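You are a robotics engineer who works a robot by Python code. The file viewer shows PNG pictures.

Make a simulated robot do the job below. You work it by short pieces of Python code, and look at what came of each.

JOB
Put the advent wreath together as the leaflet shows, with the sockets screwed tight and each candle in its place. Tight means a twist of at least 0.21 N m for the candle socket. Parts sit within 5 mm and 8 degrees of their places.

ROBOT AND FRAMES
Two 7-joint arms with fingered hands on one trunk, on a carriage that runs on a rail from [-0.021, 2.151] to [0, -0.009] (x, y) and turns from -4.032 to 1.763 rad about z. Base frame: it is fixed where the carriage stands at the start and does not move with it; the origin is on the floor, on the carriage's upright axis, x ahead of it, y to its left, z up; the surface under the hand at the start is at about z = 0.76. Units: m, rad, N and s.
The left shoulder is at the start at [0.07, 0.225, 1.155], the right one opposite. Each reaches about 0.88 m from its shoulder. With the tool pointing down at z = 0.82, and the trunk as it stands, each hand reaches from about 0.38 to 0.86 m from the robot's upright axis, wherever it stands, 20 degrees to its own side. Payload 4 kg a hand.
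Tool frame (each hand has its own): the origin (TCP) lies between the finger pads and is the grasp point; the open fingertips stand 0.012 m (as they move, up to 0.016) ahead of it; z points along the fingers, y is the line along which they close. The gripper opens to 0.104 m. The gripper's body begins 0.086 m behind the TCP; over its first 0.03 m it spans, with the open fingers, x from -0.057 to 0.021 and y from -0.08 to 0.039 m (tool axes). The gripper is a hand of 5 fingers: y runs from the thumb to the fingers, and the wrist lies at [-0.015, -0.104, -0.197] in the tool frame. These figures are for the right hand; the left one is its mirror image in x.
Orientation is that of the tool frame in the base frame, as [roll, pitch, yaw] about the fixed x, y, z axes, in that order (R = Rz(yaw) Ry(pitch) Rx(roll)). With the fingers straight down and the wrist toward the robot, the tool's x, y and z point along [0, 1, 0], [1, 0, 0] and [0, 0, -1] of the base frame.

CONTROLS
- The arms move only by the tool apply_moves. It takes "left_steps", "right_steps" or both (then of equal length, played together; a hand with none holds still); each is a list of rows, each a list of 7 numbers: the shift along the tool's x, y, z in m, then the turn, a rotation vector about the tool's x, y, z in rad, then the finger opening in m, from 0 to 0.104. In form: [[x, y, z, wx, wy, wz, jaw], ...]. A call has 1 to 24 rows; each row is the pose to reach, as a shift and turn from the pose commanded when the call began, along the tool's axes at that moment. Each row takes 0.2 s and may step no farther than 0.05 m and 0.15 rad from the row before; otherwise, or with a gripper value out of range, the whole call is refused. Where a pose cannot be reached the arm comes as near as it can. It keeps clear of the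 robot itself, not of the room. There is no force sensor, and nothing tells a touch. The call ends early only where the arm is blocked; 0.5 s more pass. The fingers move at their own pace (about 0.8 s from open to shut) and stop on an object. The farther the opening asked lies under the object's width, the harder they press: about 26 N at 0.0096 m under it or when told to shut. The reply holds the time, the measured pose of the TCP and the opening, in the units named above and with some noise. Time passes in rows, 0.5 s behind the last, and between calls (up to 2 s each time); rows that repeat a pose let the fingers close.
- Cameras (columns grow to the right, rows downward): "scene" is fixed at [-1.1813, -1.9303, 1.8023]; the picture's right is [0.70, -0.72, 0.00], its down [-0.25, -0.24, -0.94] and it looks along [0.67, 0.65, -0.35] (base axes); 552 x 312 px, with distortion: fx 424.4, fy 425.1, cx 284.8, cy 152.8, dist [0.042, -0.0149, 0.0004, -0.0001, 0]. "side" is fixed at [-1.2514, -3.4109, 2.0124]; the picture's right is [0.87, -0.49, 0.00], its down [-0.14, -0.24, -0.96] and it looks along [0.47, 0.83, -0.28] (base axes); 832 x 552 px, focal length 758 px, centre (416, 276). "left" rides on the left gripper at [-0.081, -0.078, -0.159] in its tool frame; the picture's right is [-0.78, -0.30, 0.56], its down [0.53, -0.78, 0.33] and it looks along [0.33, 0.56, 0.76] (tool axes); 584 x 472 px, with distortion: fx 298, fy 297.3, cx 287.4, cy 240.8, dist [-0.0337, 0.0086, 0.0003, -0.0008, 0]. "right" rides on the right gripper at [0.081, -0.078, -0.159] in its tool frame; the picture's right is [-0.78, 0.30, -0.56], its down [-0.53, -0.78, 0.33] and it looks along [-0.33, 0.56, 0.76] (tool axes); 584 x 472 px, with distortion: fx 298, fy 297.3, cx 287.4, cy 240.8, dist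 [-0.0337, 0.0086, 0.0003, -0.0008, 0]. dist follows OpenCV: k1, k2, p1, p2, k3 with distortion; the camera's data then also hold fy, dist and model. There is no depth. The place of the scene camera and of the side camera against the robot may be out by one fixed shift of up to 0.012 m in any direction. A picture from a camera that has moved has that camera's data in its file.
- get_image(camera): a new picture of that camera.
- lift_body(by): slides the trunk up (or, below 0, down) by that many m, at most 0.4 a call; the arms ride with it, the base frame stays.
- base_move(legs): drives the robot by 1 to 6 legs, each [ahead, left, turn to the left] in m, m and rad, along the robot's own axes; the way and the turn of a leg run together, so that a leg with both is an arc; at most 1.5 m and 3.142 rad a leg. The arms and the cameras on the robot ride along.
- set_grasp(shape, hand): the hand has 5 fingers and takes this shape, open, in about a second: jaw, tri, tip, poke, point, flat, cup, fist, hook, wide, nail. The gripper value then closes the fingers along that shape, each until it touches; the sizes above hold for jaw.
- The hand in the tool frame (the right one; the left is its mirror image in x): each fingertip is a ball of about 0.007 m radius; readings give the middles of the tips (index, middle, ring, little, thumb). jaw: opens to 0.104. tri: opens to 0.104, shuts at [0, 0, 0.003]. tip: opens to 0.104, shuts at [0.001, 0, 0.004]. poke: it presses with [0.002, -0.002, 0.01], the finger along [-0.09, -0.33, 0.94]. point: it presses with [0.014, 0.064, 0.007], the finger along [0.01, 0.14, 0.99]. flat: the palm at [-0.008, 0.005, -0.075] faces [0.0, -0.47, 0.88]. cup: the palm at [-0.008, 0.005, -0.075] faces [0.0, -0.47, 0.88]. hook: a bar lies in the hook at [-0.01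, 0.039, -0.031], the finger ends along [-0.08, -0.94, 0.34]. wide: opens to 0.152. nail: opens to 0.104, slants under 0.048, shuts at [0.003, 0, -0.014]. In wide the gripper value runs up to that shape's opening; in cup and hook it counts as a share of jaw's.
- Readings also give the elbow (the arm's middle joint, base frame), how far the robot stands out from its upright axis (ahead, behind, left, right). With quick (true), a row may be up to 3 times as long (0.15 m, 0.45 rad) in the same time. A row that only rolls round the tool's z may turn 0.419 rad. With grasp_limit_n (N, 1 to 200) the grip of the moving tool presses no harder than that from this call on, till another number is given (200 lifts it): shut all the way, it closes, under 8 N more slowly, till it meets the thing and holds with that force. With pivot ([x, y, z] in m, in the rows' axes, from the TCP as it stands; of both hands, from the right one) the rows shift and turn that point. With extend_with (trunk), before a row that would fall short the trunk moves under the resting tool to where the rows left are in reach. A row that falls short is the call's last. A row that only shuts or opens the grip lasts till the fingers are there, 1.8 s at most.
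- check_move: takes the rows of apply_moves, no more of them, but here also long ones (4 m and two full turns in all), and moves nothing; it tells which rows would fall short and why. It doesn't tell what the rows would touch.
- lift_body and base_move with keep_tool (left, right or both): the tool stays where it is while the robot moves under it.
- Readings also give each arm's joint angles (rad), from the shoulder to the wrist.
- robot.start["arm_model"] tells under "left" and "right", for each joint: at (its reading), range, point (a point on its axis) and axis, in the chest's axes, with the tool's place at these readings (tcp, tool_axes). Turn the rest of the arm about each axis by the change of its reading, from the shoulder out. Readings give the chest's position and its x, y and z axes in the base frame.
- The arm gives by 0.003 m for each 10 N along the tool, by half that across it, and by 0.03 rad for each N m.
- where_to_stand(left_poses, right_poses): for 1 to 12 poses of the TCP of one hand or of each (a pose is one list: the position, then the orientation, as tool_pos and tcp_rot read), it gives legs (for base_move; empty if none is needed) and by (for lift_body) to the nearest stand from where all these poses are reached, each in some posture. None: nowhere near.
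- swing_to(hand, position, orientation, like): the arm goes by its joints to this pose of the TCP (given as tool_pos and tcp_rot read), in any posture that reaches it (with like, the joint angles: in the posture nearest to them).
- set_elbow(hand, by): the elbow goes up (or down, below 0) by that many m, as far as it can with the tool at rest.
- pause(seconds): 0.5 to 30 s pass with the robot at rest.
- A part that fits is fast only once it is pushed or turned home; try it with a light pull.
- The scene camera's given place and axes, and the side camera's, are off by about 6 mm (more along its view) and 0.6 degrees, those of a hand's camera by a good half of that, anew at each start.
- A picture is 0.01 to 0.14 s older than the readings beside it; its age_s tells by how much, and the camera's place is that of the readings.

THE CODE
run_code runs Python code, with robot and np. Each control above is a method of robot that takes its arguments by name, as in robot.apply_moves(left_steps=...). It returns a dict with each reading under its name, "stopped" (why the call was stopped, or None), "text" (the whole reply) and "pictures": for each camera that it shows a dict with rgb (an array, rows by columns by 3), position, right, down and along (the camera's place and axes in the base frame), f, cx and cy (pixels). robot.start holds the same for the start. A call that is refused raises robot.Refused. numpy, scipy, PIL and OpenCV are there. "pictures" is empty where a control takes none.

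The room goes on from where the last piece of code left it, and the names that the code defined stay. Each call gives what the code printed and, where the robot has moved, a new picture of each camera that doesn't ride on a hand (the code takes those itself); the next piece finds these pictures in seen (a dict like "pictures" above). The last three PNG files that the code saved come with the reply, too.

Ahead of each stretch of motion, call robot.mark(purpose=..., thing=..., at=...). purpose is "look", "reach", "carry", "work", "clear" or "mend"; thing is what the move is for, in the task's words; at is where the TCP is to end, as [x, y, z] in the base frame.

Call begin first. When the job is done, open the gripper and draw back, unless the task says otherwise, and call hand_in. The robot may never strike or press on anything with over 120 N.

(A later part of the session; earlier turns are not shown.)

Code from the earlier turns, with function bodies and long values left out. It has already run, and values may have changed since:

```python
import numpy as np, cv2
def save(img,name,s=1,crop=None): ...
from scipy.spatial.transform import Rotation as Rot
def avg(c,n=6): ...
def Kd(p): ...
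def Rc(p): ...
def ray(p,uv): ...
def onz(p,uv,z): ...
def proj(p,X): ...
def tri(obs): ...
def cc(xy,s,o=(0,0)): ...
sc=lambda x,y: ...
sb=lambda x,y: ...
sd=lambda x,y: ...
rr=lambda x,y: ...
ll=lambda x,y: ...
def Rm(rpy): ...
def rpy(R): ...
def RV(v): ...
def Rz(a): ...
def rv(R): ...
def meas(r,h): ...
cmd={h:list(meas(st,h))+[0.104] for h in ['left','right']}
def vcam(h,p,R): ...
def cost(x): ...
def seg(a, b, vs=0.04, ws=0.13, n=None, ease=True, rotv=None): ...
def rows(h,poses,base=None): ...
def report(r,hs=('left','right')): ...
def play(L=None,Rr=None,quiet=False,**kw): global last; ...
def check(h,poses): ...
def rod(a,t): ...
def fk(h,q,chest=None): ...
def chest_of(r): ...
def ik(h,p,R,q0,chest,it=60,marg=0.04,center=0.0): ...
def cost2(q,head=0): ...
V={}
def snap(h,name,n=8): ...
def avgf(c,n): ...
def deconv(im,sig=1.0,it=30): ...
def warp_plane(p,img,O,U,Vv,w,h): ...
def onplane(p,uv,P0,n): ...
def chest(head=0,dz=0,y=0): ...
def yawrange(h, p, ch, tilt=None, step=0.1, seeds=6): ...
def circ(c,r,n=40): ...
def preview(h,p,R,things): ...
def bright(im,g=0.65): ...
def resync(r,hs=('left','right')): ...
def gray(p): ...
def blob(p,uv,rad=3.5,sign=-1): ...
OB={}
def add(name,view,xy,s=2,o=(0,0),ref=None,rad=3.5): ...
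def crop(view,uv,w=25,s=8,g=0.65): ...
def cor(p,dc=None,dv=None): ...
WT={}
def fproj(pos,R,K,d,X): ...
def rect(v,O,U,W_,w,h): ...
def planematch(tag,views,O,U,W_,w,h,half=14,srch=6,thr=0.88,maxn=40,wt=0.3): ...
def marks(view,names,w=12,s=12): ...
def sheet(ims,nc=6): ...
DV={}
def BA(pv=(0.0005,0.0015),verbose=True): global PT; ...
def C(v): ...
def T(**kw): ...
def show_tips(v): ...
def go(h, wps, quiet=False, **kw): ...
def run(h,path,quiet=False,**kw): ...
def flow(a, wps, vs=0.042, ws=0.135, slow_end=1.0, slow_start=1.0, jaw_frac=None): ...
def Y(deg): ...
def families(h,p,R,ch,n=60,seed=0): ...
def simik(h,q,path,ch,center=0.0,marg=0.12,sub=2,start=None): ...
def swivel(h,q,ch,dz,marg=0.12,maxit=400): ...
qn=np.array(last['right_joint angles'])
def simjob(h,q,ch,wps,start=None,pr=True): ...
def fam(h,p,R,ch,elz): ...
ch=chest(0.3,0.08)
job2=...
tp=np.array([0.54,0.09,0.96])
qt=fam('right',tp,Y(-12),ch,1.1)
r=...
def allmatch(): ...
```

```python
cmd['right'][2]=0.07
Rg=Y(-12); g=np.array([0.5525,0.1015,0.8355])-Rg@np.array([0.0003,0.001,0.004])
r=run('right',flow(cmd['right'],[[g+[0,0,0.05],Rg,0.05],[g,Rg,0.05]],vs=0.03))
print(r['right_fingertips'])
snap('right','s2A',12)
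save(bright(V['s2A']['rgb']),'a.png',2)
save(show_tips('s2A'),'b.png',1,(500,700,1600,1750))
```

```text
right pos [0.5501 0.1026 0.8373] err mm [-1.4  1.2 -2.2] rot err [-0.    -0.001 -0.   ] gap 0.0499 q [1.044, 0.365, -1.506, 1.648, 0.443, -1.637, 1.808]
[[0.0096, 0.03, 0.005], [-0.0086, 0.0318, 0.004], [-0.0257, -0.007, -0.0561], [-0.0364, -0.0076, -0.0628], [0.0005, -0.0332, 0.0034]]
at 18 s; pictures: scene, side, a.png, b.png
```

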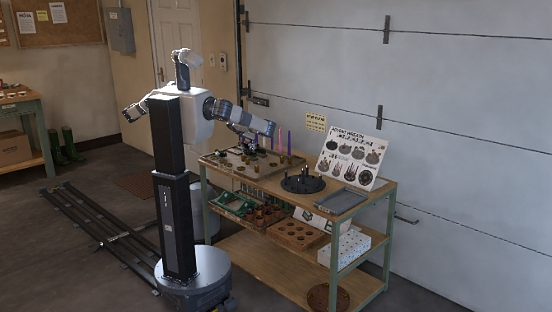

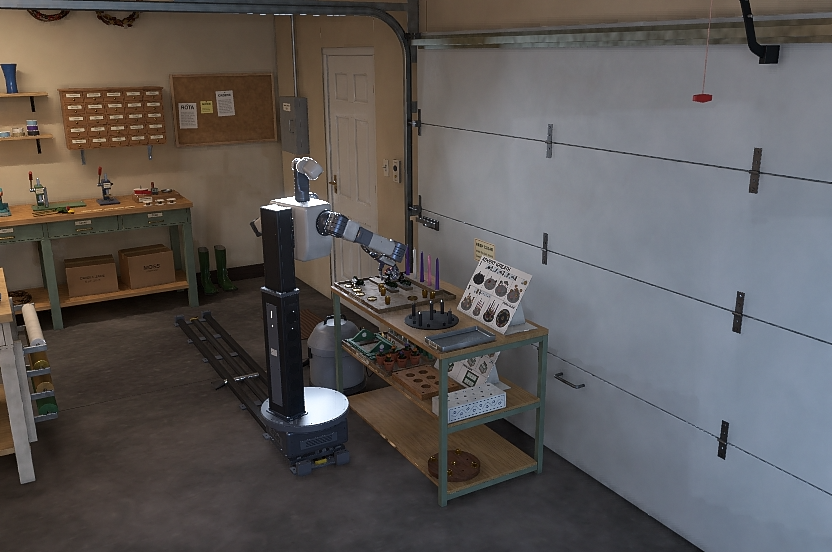

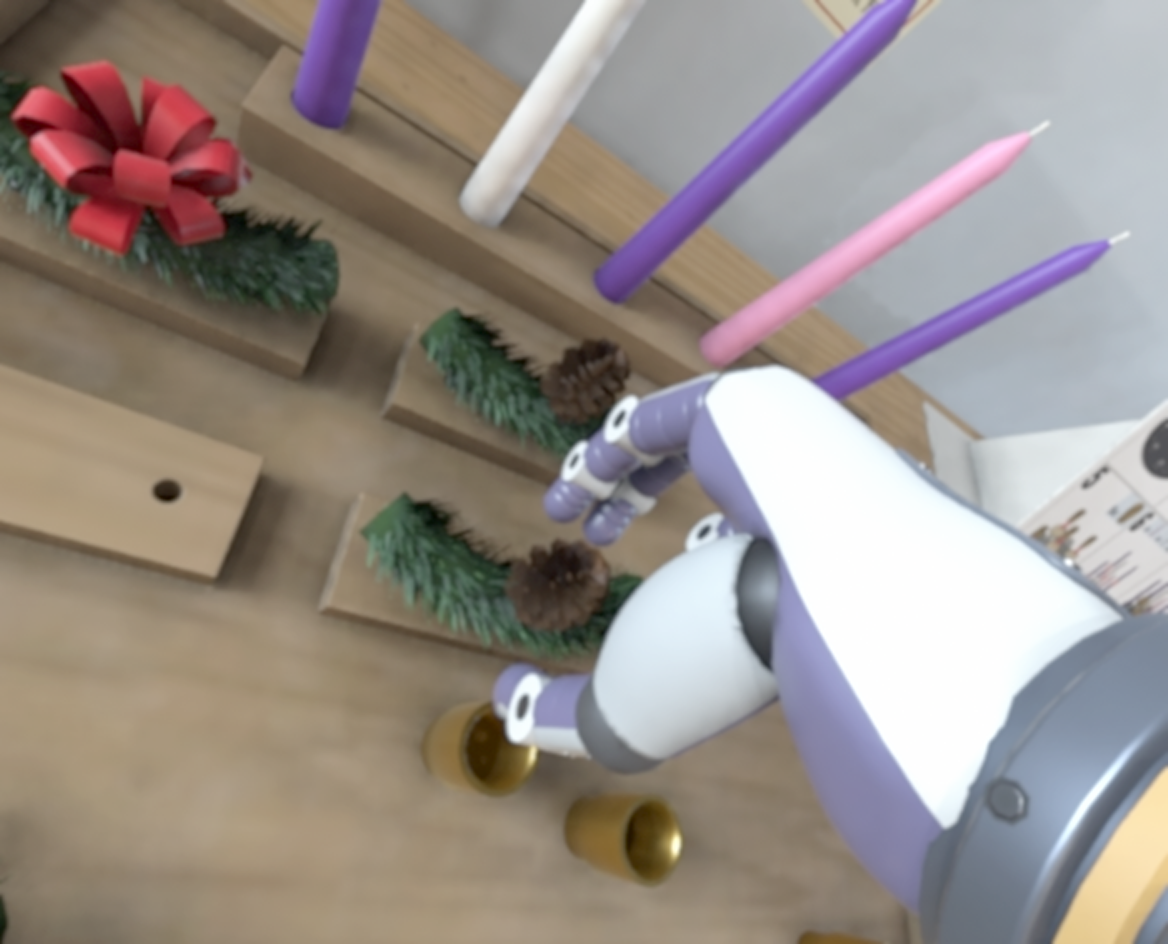

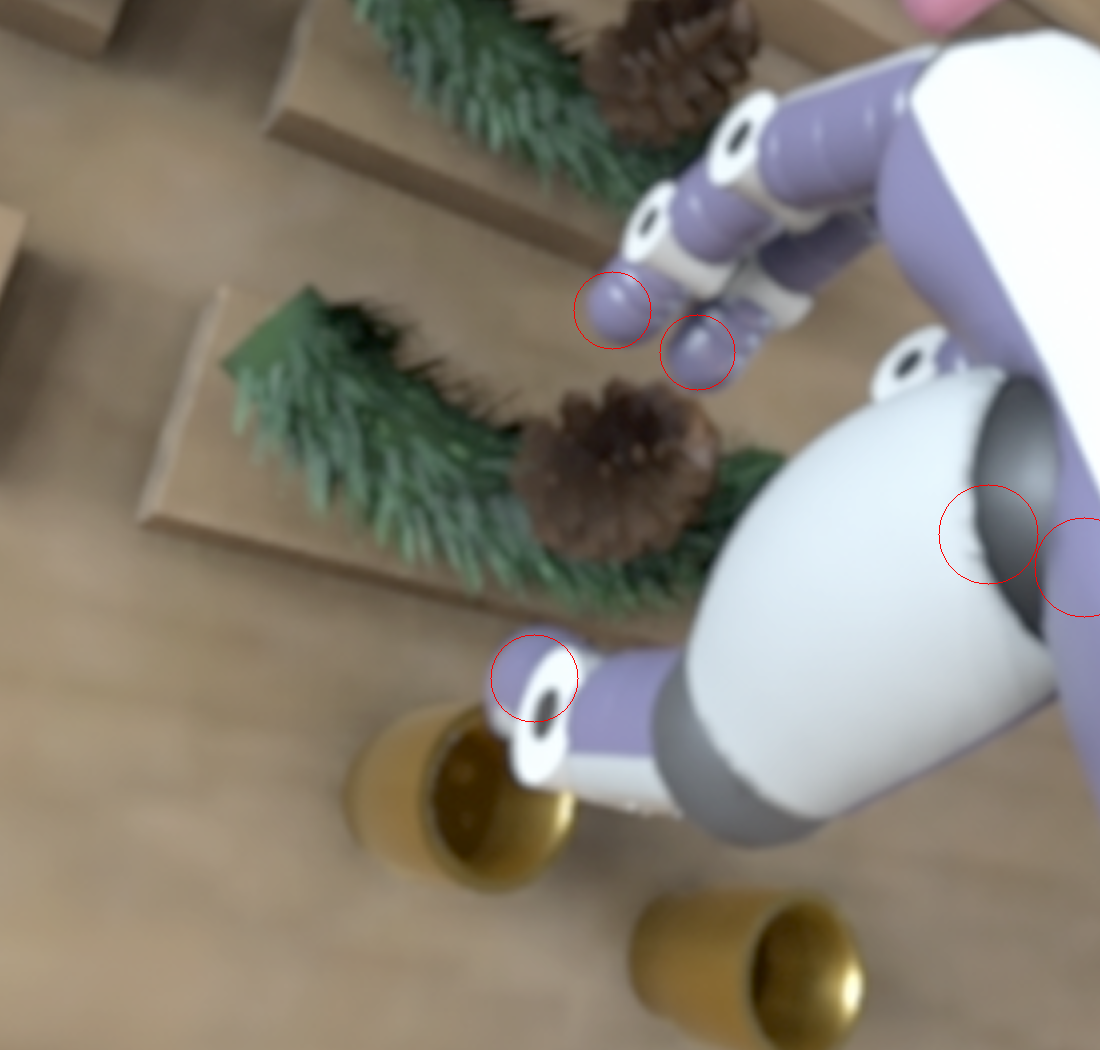

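```python
add('h1','s2A',(167,490),ref=-1,rad=8)
for n,xy in dict(w2=(1049,123),w1=(1129,233),e1=(216,578),e2=(263,457),e3=(320,607)).items(): add(n,'s2A',xy)
BA()
c2=T(r3=(281,272),l1=(888,170),r4=(403,608),s2A=(559,585));print(c2)
tp,tR=V['s2A']['tcp'];print('cone in tool',tR.T@(c2[0]-tp))
def handpose(v):
    # hand pose implied by the localised camera
    p=C(v);h=p['hand'];t,M=MOUNT[h];R=Rc(p).T@M;return p['position']-R@t,R
def calc_mount():
    global MOUNT
    MOUNT={}
    for h in ['left','right']:
        vs=[v for v in DV if V[v]['hand']==h]
        t=np.mean([V[v]['tcp'][1].T@(C(v)['position']-V[v]['tcp'][0]) for v in vs],0)
        M=Rot.from_matrix([Rc(C(v))@V[v]['tcp'][1] for v in vs]).mean().as_matrix();MOUNT[h]=(t,M)
calc_mount()
for v in DV:
    p,R=handpose(v);print(v,np.round((p-V[v]['tcp'][0])*1000,1),np.round(rv(R@V[v]['tcp'][1].T)*1000,1))
p,R=handpose('s2A');print('cone in tool',R.T@(c2[0]-p))
```

```text
DC [-1.6628  4.8034  3.2601  0.1136 -0.9464  0.416 ] [ 2.7229  0.3014 -1.2519  1.4003  2.6847  3.1895]
sd [1.25 1.12 1.53 1.73 1.98 1.58 1.09 0.97 1.41 1.58 1.24 1.25]
l0 27 med 0.05 dv [ 0.07  0.01  0.35 -0.09  0.8   0.73] [('sBR', [-0.6, -1.0])]
l1 13 med 0.21 dv [-0.16  0.23 -0.25 -0.34 -1.02 -0.8 ] [('e3', [-1.6, 2.8])]
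l2 5 med 0.25 dv [ 0.04 -0.11 -0.01  0.45  0.09  0.14] [('e2', [-1.6, 0.3])]
leaf 60 med 0.02 dv [ 0.15 -0.24  0.03  1.3   0.12 -0.15] []
r0 23 med 0.11 dv [-0.27 -0.37 -0.02  1.49 -1.42  1.29] []
r1 58 med 0.03 dv [ 0.08  0.27  0.44 -1.52  0.55 -0.3 ] []
r2 13 med 0.1 dv [-0.19  0.53 -0.15 -1.97 -0.88 -0.23] []
r3 33 med 0.04 dv [ 0.01  0.07 -0.35  0.32 -0.02 -0.55] [('e1', [0.8, -1.0]), ('e3', [-1.1, -0.3])]
r4 32 med 0.07 dv [-0.03  0.06  0.05  0.04  1.35 -0.22] []
s2A 6 med 0.34 dv [ 0.33 -0.31 -0.02  0.52  0.68  0.6 ] [('e3', [2.2, 0.2])]
(array([0.5525, 0.1017, 0.8358]), [0.0004, 0.0008, 0.0002, 0.0003])
cone in tool [-0.0003  0.0025  0.0015]
l0 [ 0.4  0.4 -1. ] [-0.6  1.7  0.7]
l1 [-0.4 -0.9  0.8] [-0.4 -0.7 -0.5]
l2 [-0.4  0.7  0.2] [ 0.3 -1.  -0.2]
leaf [ 1.1 -0.1 -0.7] [ 0.6 -1.1  2. ]
r0 [-0.1 -0.6 -0.4] [-0.2  0.7 -0.7]
r1 [ 0.2 -0.2 -0.1] [-0.2  2.9  0.2]
r2 [-0.6  0.6  0.3] [ 0.5  0.6 -0.1]
r3 [-0.5  0.   0.6] [ 1.1 -2.  -0.2]
r4 [0.4 0.  0. ] [-0.6  0.7 -0.1]
s2A [-0.4  0.1  0.6] [ 0.3 -0.4 -0.4]
cone in tool [-0.0004  0.0029  0.0021]
at 18 s; pictures: none, as the robot has not moved
```

```python
g=cmd['right'][0]+Rg@np.array([-0.0007,0.002,-0.002])
r=play(Rr=[[g,Rg,0.04],[g,Rg,0.0],[g,Rg,0.0]],grasp_limit_n=15)
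print(r['right_fingertips'])
snap('right','s2B',12)
save(show_tips('s2B'),'b.png',1,(500,700,1600,1750))
```

```text
right pos [0.5531 0.1005 0.8412] err mm [-0.2  0.2 -0.3] rot err [-0.001 -0.003 -0.001] gap 0.0173 q [1.049, 0.37, -1.501, 1.649, 0.447, -1.637, 1.801]
[[0.0081, 0.0138, 0.0051], [-0.0081, 0.014, 0.0036], [-0.0249, -0.0063, -0.058], [-0.0354, -0.0079, -0.065], [0.0006, -0.0161, 0.0027]]
at 20 s; pictures: scene, side, b.png
```

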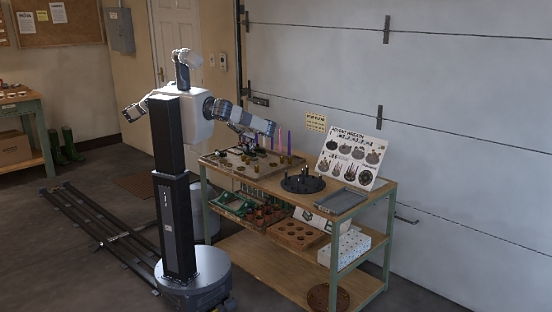

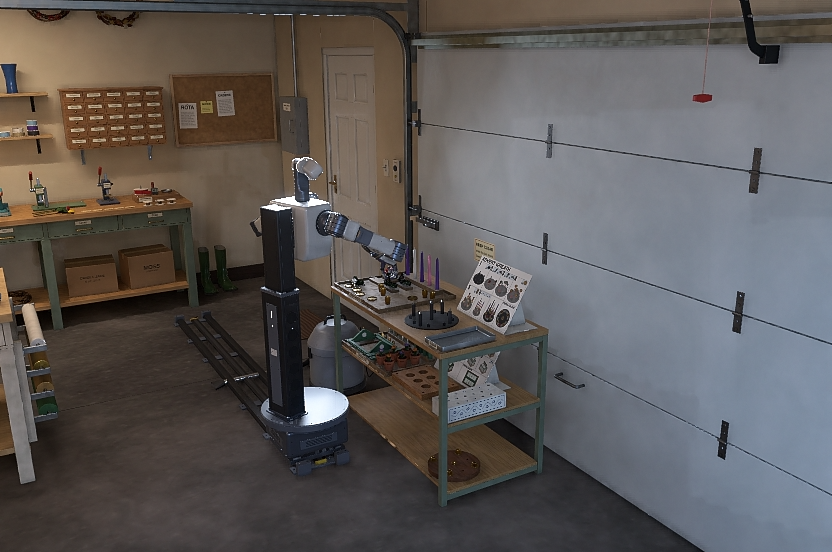

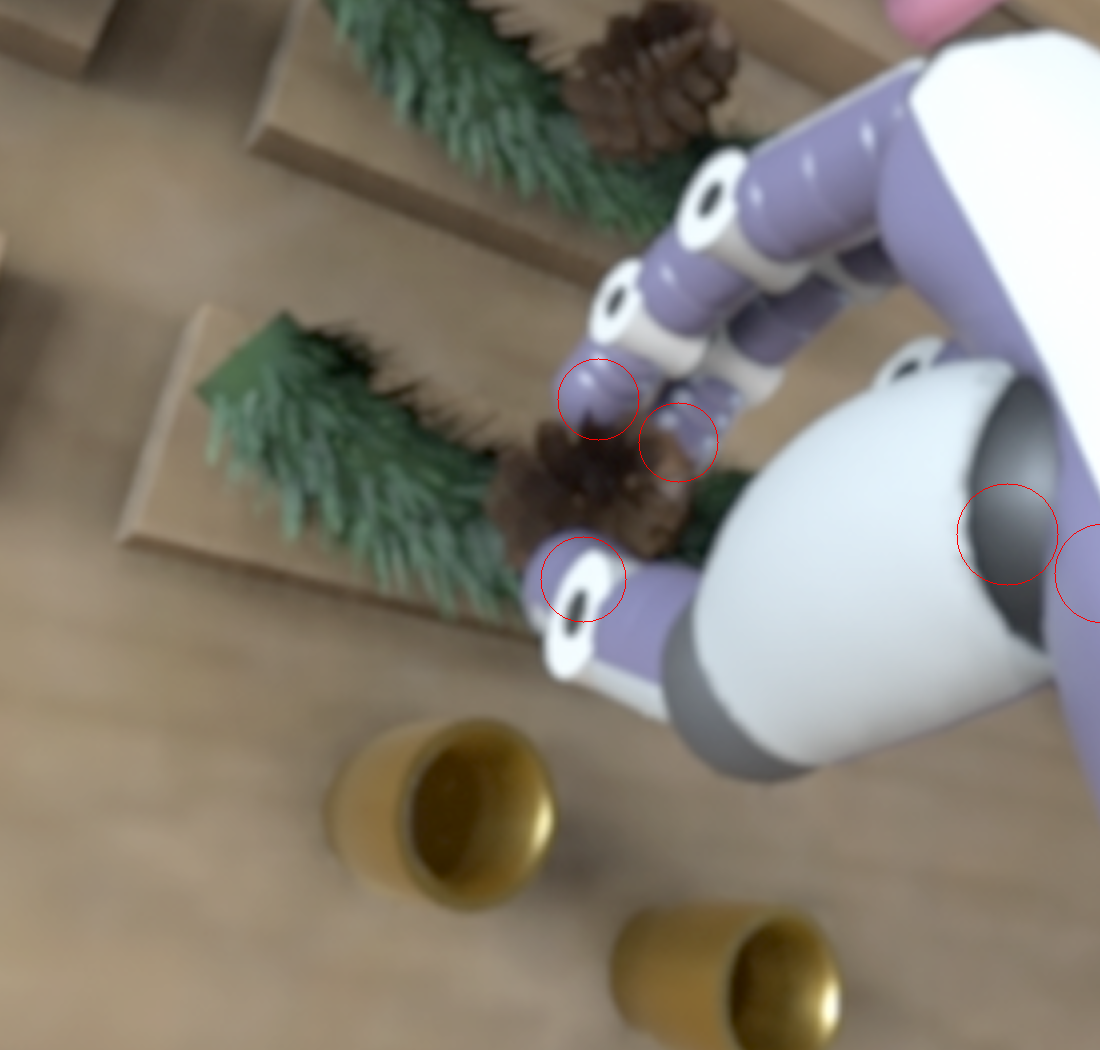

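```python
robot.mark(purpose='carry',thing='cone sprig',at=[0.48,-0.52,0.84])
g=cmd['right'][0].copy()
r=play(Rr=[[g+[0,0,d],Rg,0.0] for d in (0.005,0.012,0.022,0.04,0.06,0.07)])
print(r['right_fingertips'])
snap('right','s2C',12)
save(bright(V['s2C']['rgb']),'a.png',2)
def cmp(a,b,box=(160,220,340,350),s=6):
    A=bright(V[a]['rgb'])[box[1]:box[3],box[0]:box[2]];B=bright(V[b]['rgb'])[box[1]:box[3],box[0]:box[2]]
    D=np.dstack([A.mean(2),B.mean(2),B.mean(2)]).astype(np.uint8)
    return cv2.resize(np.hstack([A,B,D]),None,fx=s,fy=s,interpolation=cv2.INTER_CUBIC)
save(cmp('s2B','s2C',s=4),'b.png')
```

```text
right pos [0.5528 0.1023 0.9127] err mm [-0.5  2.   1.2] rot err [-0.    -0.001 -0.   ] gap 0.0 q [1.138, 0.387, -1.428, 1.752, 0.539, -1.765, 1.763]
[[0.0073, 0.0052, 0.0034], [-0.0095, 0.0023, 0.0043], [-0.0252, -0.0067, -0.055], [-0.0372, -0.0078, -0.062], [0.0, -0.006, 0.0029]]
at 22 s; pictures: scene, side, a.png
```

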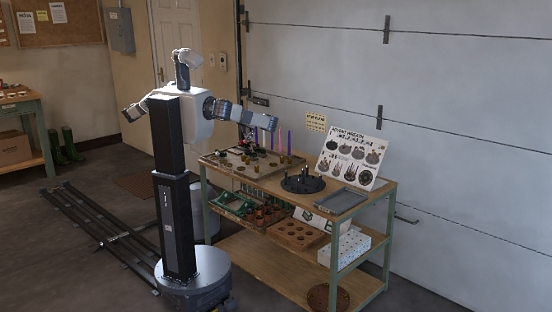

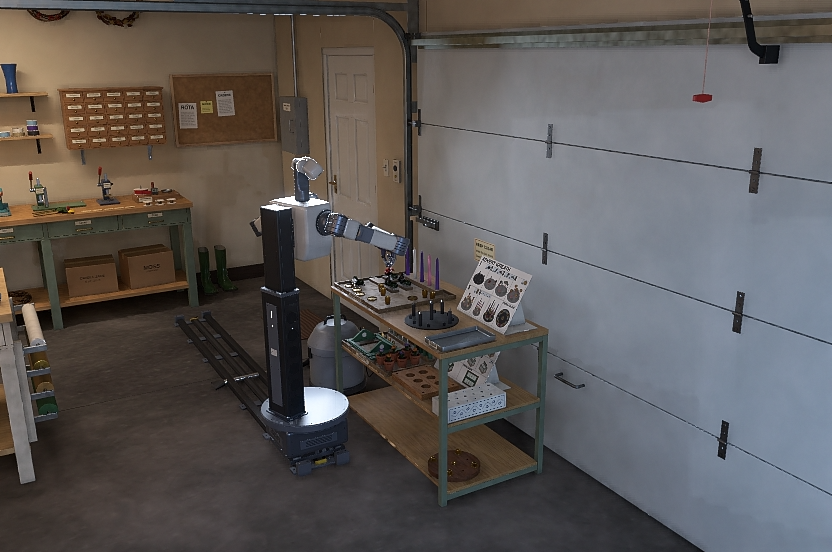

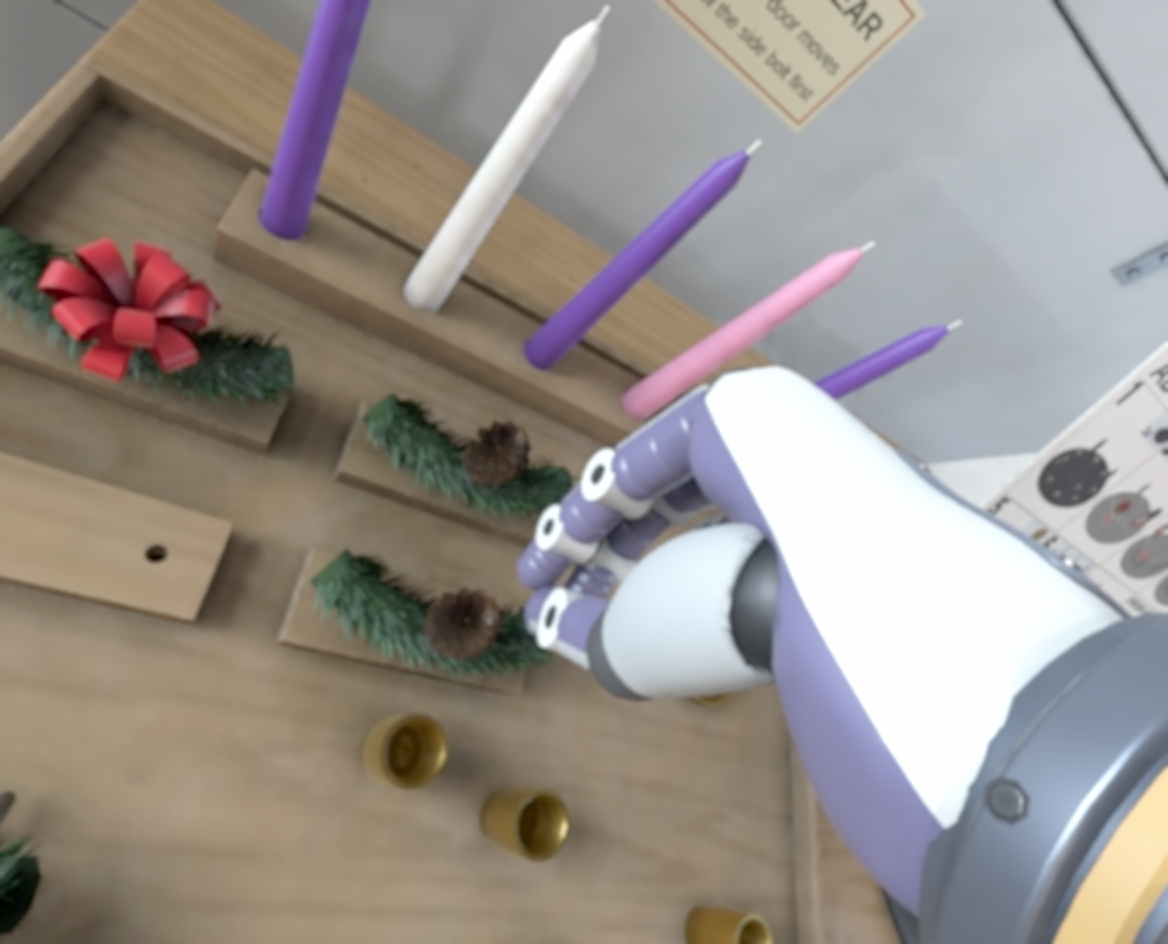

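```python
add('h1','s2C',(156,552),ref=-1,rad=6.5)
for n,xy in dict(w4=(606,6),w3=(759,142),w2=(874,243),w1=(961,322),e1=(194,620),e2=(232,522),sBR=(799,131)).items(): add(n,'s2C',xy)
del OB['e3']['l1']
BA(verbose=False)
print('cone now',T(s2C=(463,623),r4=(403,608),s2A=(559,585)), proj(C('s2C'),c2[0])*2+.5)
print('end inner',T(s2A=(405,494),s2C=(347,549),r4=(302,544),l1=(814,279)))
print('end outer',T(s2A=(361,530),s2C=(310,582),r4=(272,572),l1=(835,302)))
def sprig_lines(c,yaw=0.7,rb=0.0095,zb=0.81,half=33,tilt=None):
    # c: xy of body middle; arc concave toward +x
    L=[];a=np.radians(np.linspace(-half,half,23));Rr=Rz(np.radians(yaw));o=np.array([c[0],c[1],0])
    for t in a:
        k=np.linspace(0,2*np.pi,25);rr_=0.102+rb*np.cos(k)
        L.append(o+np.c_[0.102-rr_*np.cos(t),rr_*np.sin(t),zb+rb*np.sin(k)]@Rr.T)
    return L
def overlay(v,lines,box,s=6,col=(255,255,0),g=0.65):
    im=cv2.resize(bright(V[v]['rgb'],g)[box[1]:box[3],box[0]:box[2]],None,fx=s,fy=s,interpolation=cv2.INTER_CUBIC);p=C(v)
    for L in lines:
        uv=(proj(p,L)-[box[0],box[1]]+.5)*s-.5;cv2.polylines(im,[np.round(uv*16).astype(np.int32)],False,col,1,cv2.LINE_AA,4)
    return im
def around(v,X,w=70,hh=None):
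    u=proj(C(v),X)[0];hh=hh or w;x=int(np.clip(u[0]-w,0,584-2*w));y=int(np.clip(u[1]-hh,0,472-2*hh));return (x,y,x+2*w,y+2*hh)
Ls=sprig_lines([0.5525,0.1012],zb=0.808,half=33)[::2]+[circ([0.5525,0.1015,z],r_) for z,r_ in ((0.825,.013),(0.836,.013),(0.85,.008))]
Ls+=sprig_lines([0.6375,0.102],zb=0.808,half=33)[::2]+[circ([0.6375,0.102,z],r_) for z,r_ in ((0.825,.013),(0.836,.013),(0.85,.008))]
save(sheet([overlay(v,Ls,around(v,[0.59,0.11,0.81],85),5) for v in ['s2A','r3','l1','r4']],2),'a.png')
```

```text
cone now (array([0.5532, 0.1017, 0.8356]), [0.0008, 0.0006, 0.0002]) [[461.2477 625.8341]]
end inner (array([0.578 , 0.1513, 0.806 ]), [0.0, 0.0013, 0.001, 0.0005])
end outer (array([0.5619, 0.1603, 0.8002]), [0.0007, 0.0004, 0.0008, 0.0001])
at 22 s; pictures: a.png
```

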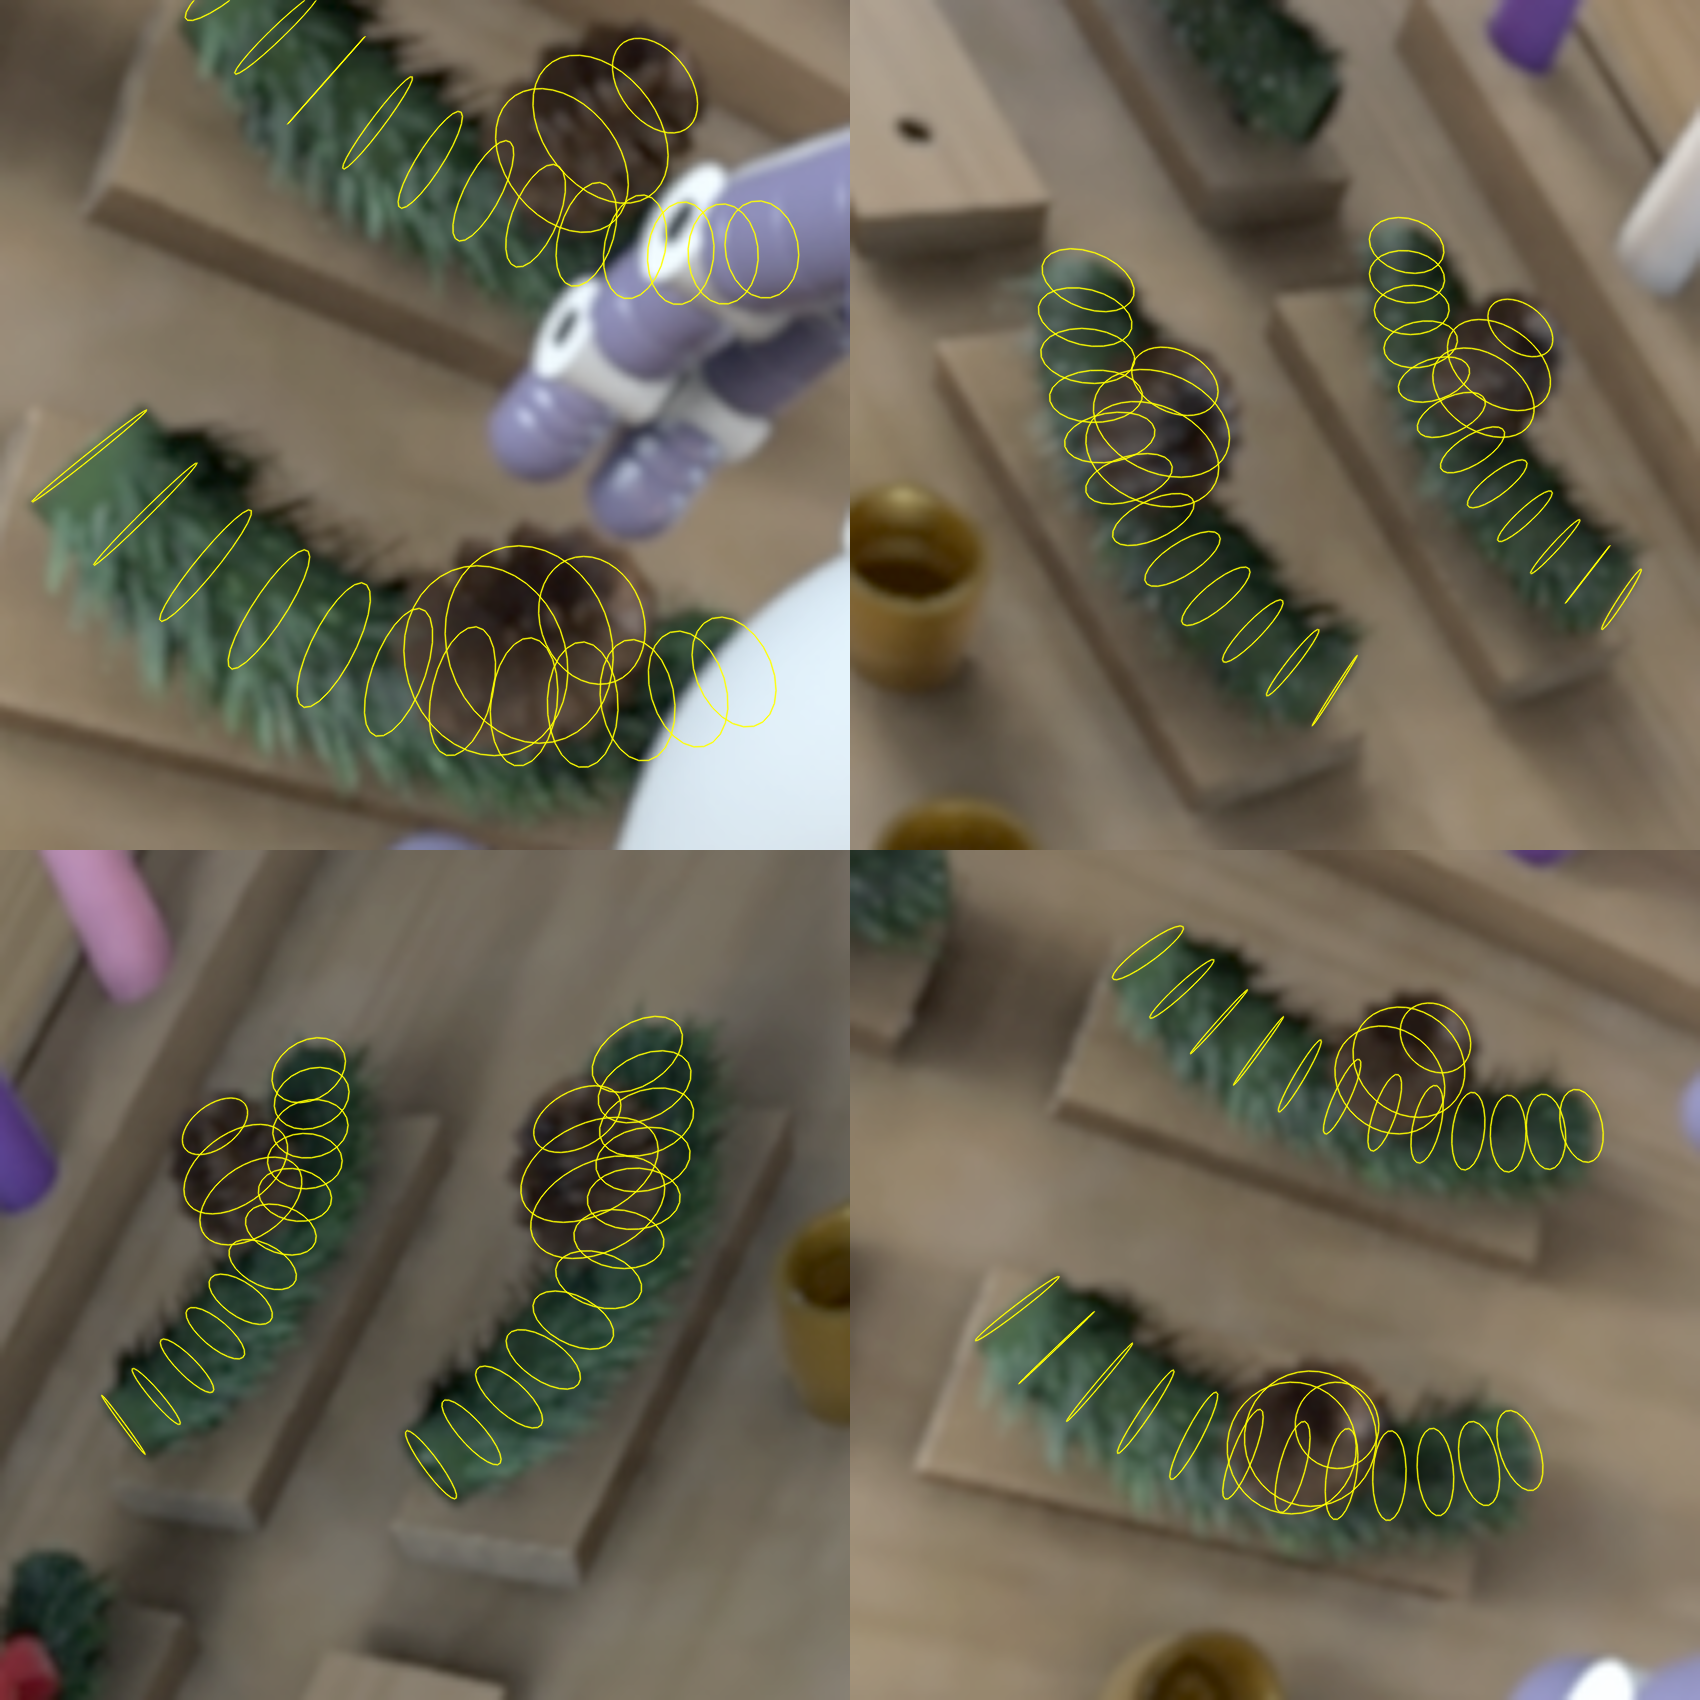

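```python
robot.mark(purpose='mend',thing='cone sprig',at=[0.552,0.101,0.827])
g=np.array([0.553,0.1015,0.8225])-Rg@np.array([0.0002,0.0,0.004])
cmd['right'][2]=0.0
path=[[np.array([g[0],g[1],z]),Rg,j] for z,j in [(0.905,0.03),(0.892,0.042),(0.872,0.042),(0.85,0.042),(0.835,0.042),(g[2]+0.002,0.042),(g[2],0.042)]]
r=run('right',path)
snap('right','s2D',12)
save(show_tips('s2D'),'b.png',1,(500,700,1600,1750))
tp,tR=V['s2D']['tcp'];print(tR.T@(np.array([0.553,0.1016,0.8225])-tp))
```

```text
right pos [0.5524 0.1021 0.8257] err mm [-0.6  0.8 -0.8] rot err [-0.002  0.001 -0.001] gap 0.0407 q [1.025, 0.36, -1.508, 1.614, 0.424, -1.609, 1.803]
[-0.0004  0.0007  0.0032]
at 24 s; pictures: scene, side, b.png
```

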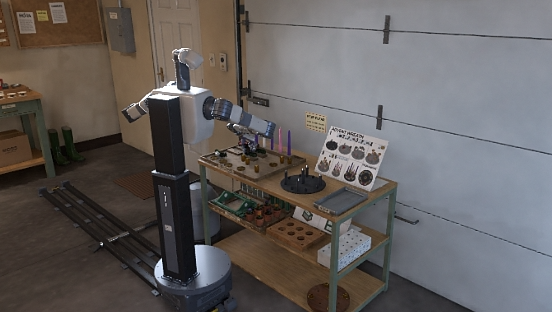

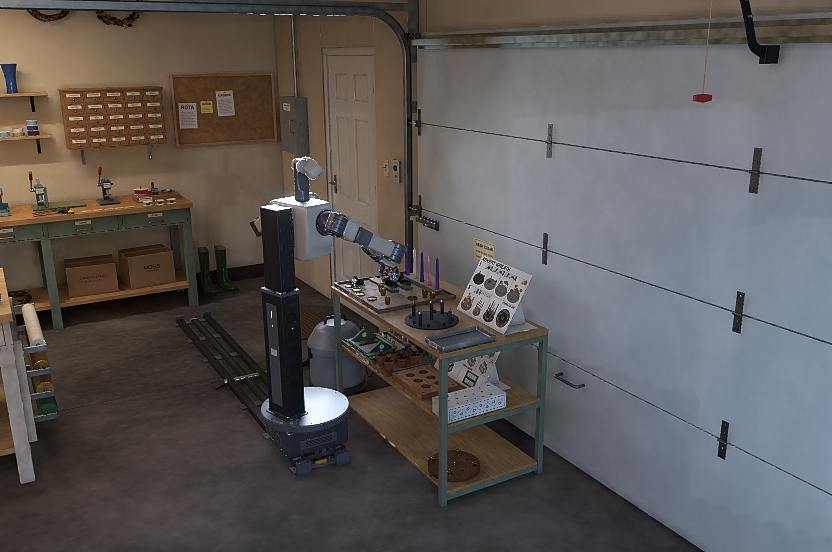

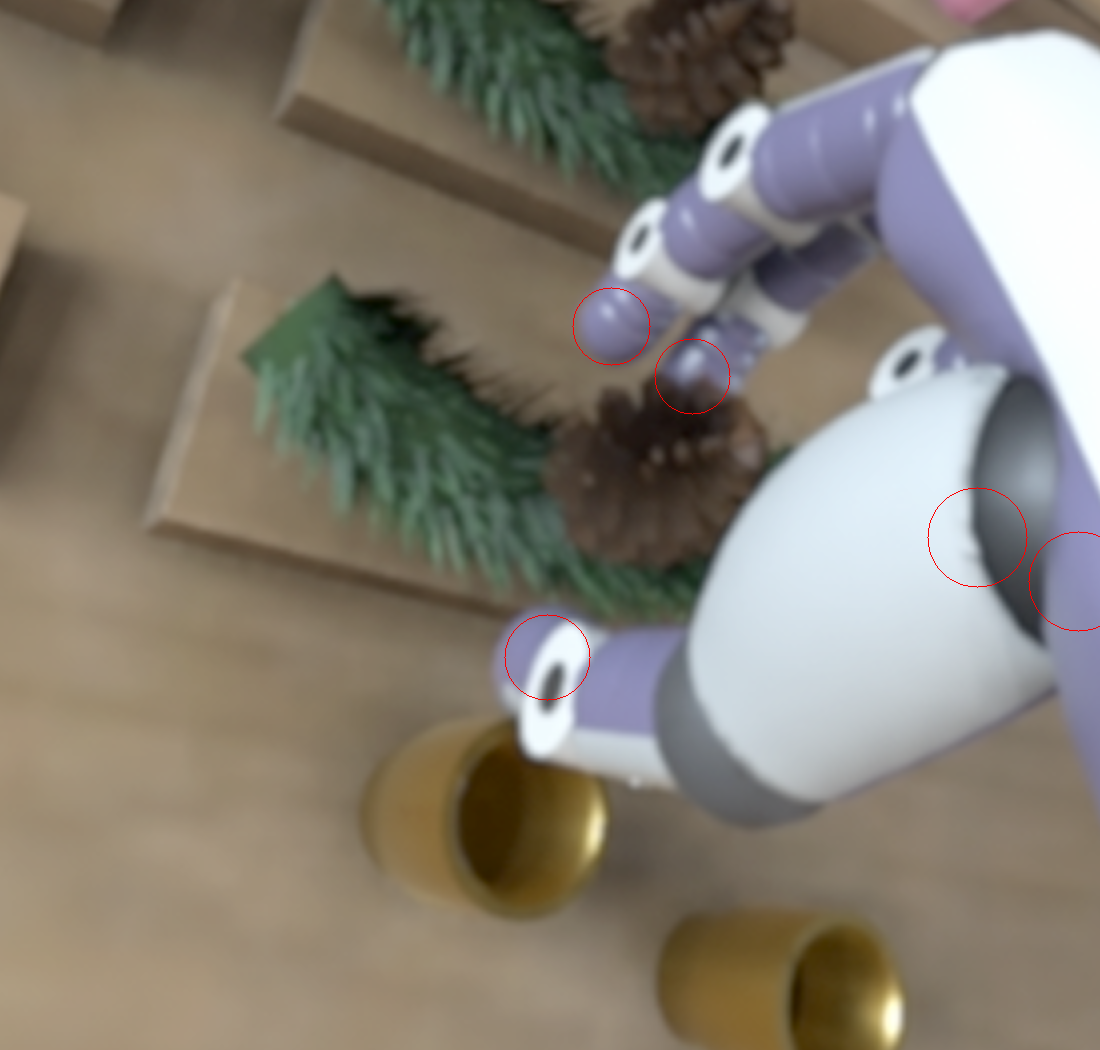

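```python
r=play(Rr=[[g,Rg,0.0]],grasp_limit_n=26)
print(r['right_fingertips'])
snap('right','s2E',12)
save(show_tips('s2E'),'a.png',1,(500,700,1600,1750))
save(cmp('s2D','s2E',s=4),'c.png')
```

```text
right pos [0.5546 0.1033 0.8273] err mm [1.6 2.  0.8] rot err [-0.001 -0.011 -0.   ] gap 0.0196 q [1.028, 0.358, -1.51, 1.616, 0.415, -1.609, 1.803]
[[0.0077, 0.0154, 0.0032], [-0.0087, 0.0214, 0.0037], [-0.0249, -0.0064, -0.0595], [-0.0363, -0.0081, -0.0651], [-0.0001, -0.0155, 0.0018]]
at 25 s; pictures: scene, side, a.png
```

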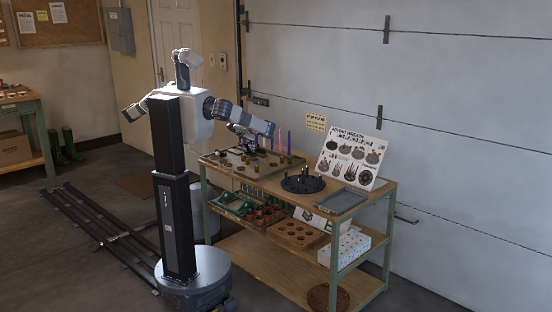

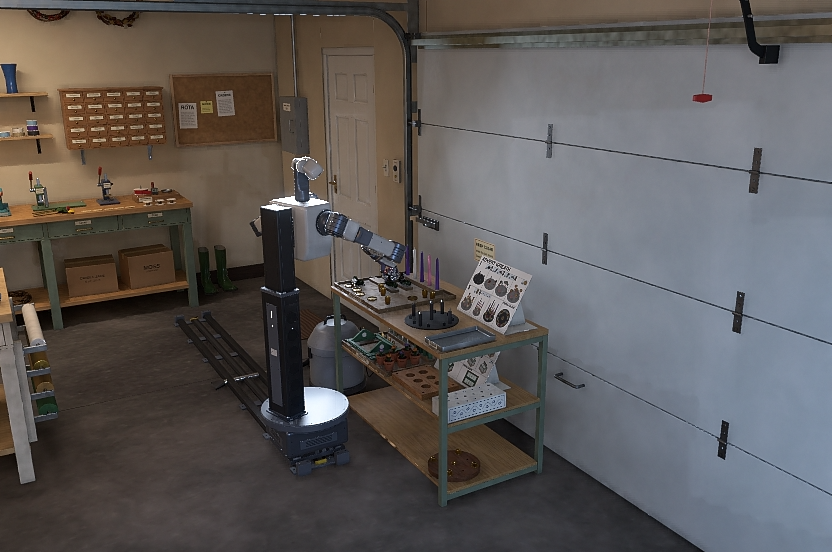

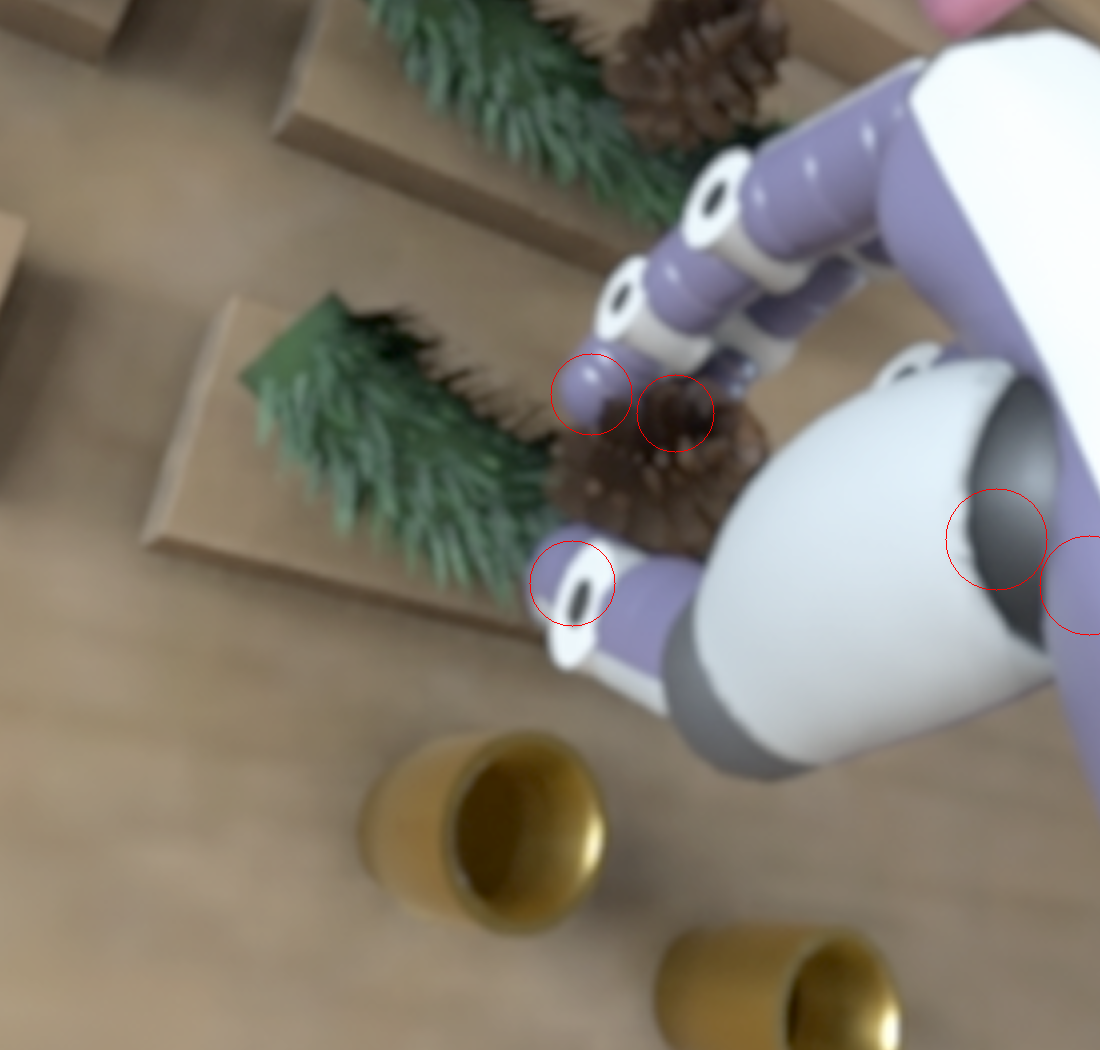

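```python
g2=g+np.array([0.0022,0.0012,0])
r=play(Rr=[[g2+[0,0,d],Rg,0.0] for d in (0.0,0.003,0.006,0.01)])
print(r['right_fingertips'])
snap('right','s2F',12)
save(cmp('s2E','s2F',s=4),'a.png')
```

```text
right pos [0.5568 0.1014 0.8347] err mm [ 1.6 -1.1 -1.8] rot err [-0.    -0.007 -0.   ] gap 0.0185 q [1.037, 0.363, -1.499, 1.625, 0.428, -1.621, 1.792]
[[0.0077, 0.0154, 0.0032], [-0.0081, 0.0199, 0.0039], [-0.0248, -0.0053, -0.0644], [-0.0367, -0.0064, -0.0701], [0.0008, -0.0145, 0.0026]]
at 26 s; pictures: scene, side
```

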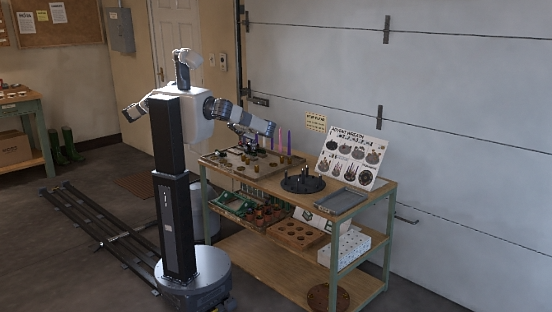

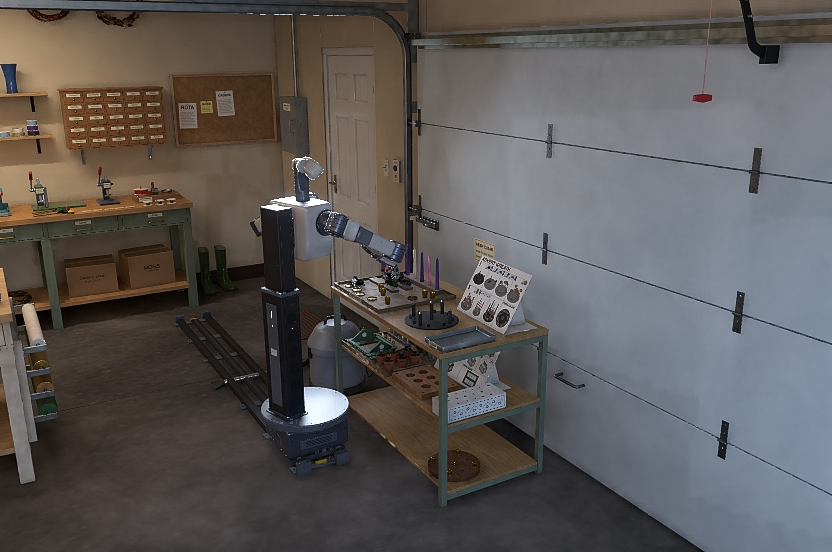

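```python
def cmp(a,b,box=(150,220,340,350),s=5):
    A=bright(V[a]['rgb'])[box[1]:box[3],box[0]:box[2]];B=bright(V[b]['rgb'])[box[1]:box[3],box[0]:box[2]]
    D=np.dstack([A.mean(2),B.mean(2),B.mean(2)]).astype(np.uint8)
    return cv2.resize(np.vstack([np.hstack([A,B]),np.hstack([D,D*0])]),None,fx=s,fy=s,interpolation=cv2.INTER_CUBIC)
save(cmp('s2E','s2F'),'a.png');save(cmp('s2D','s2E'),'b.png')
```

```text
at 26 s; pictures: a.png, b.png
```

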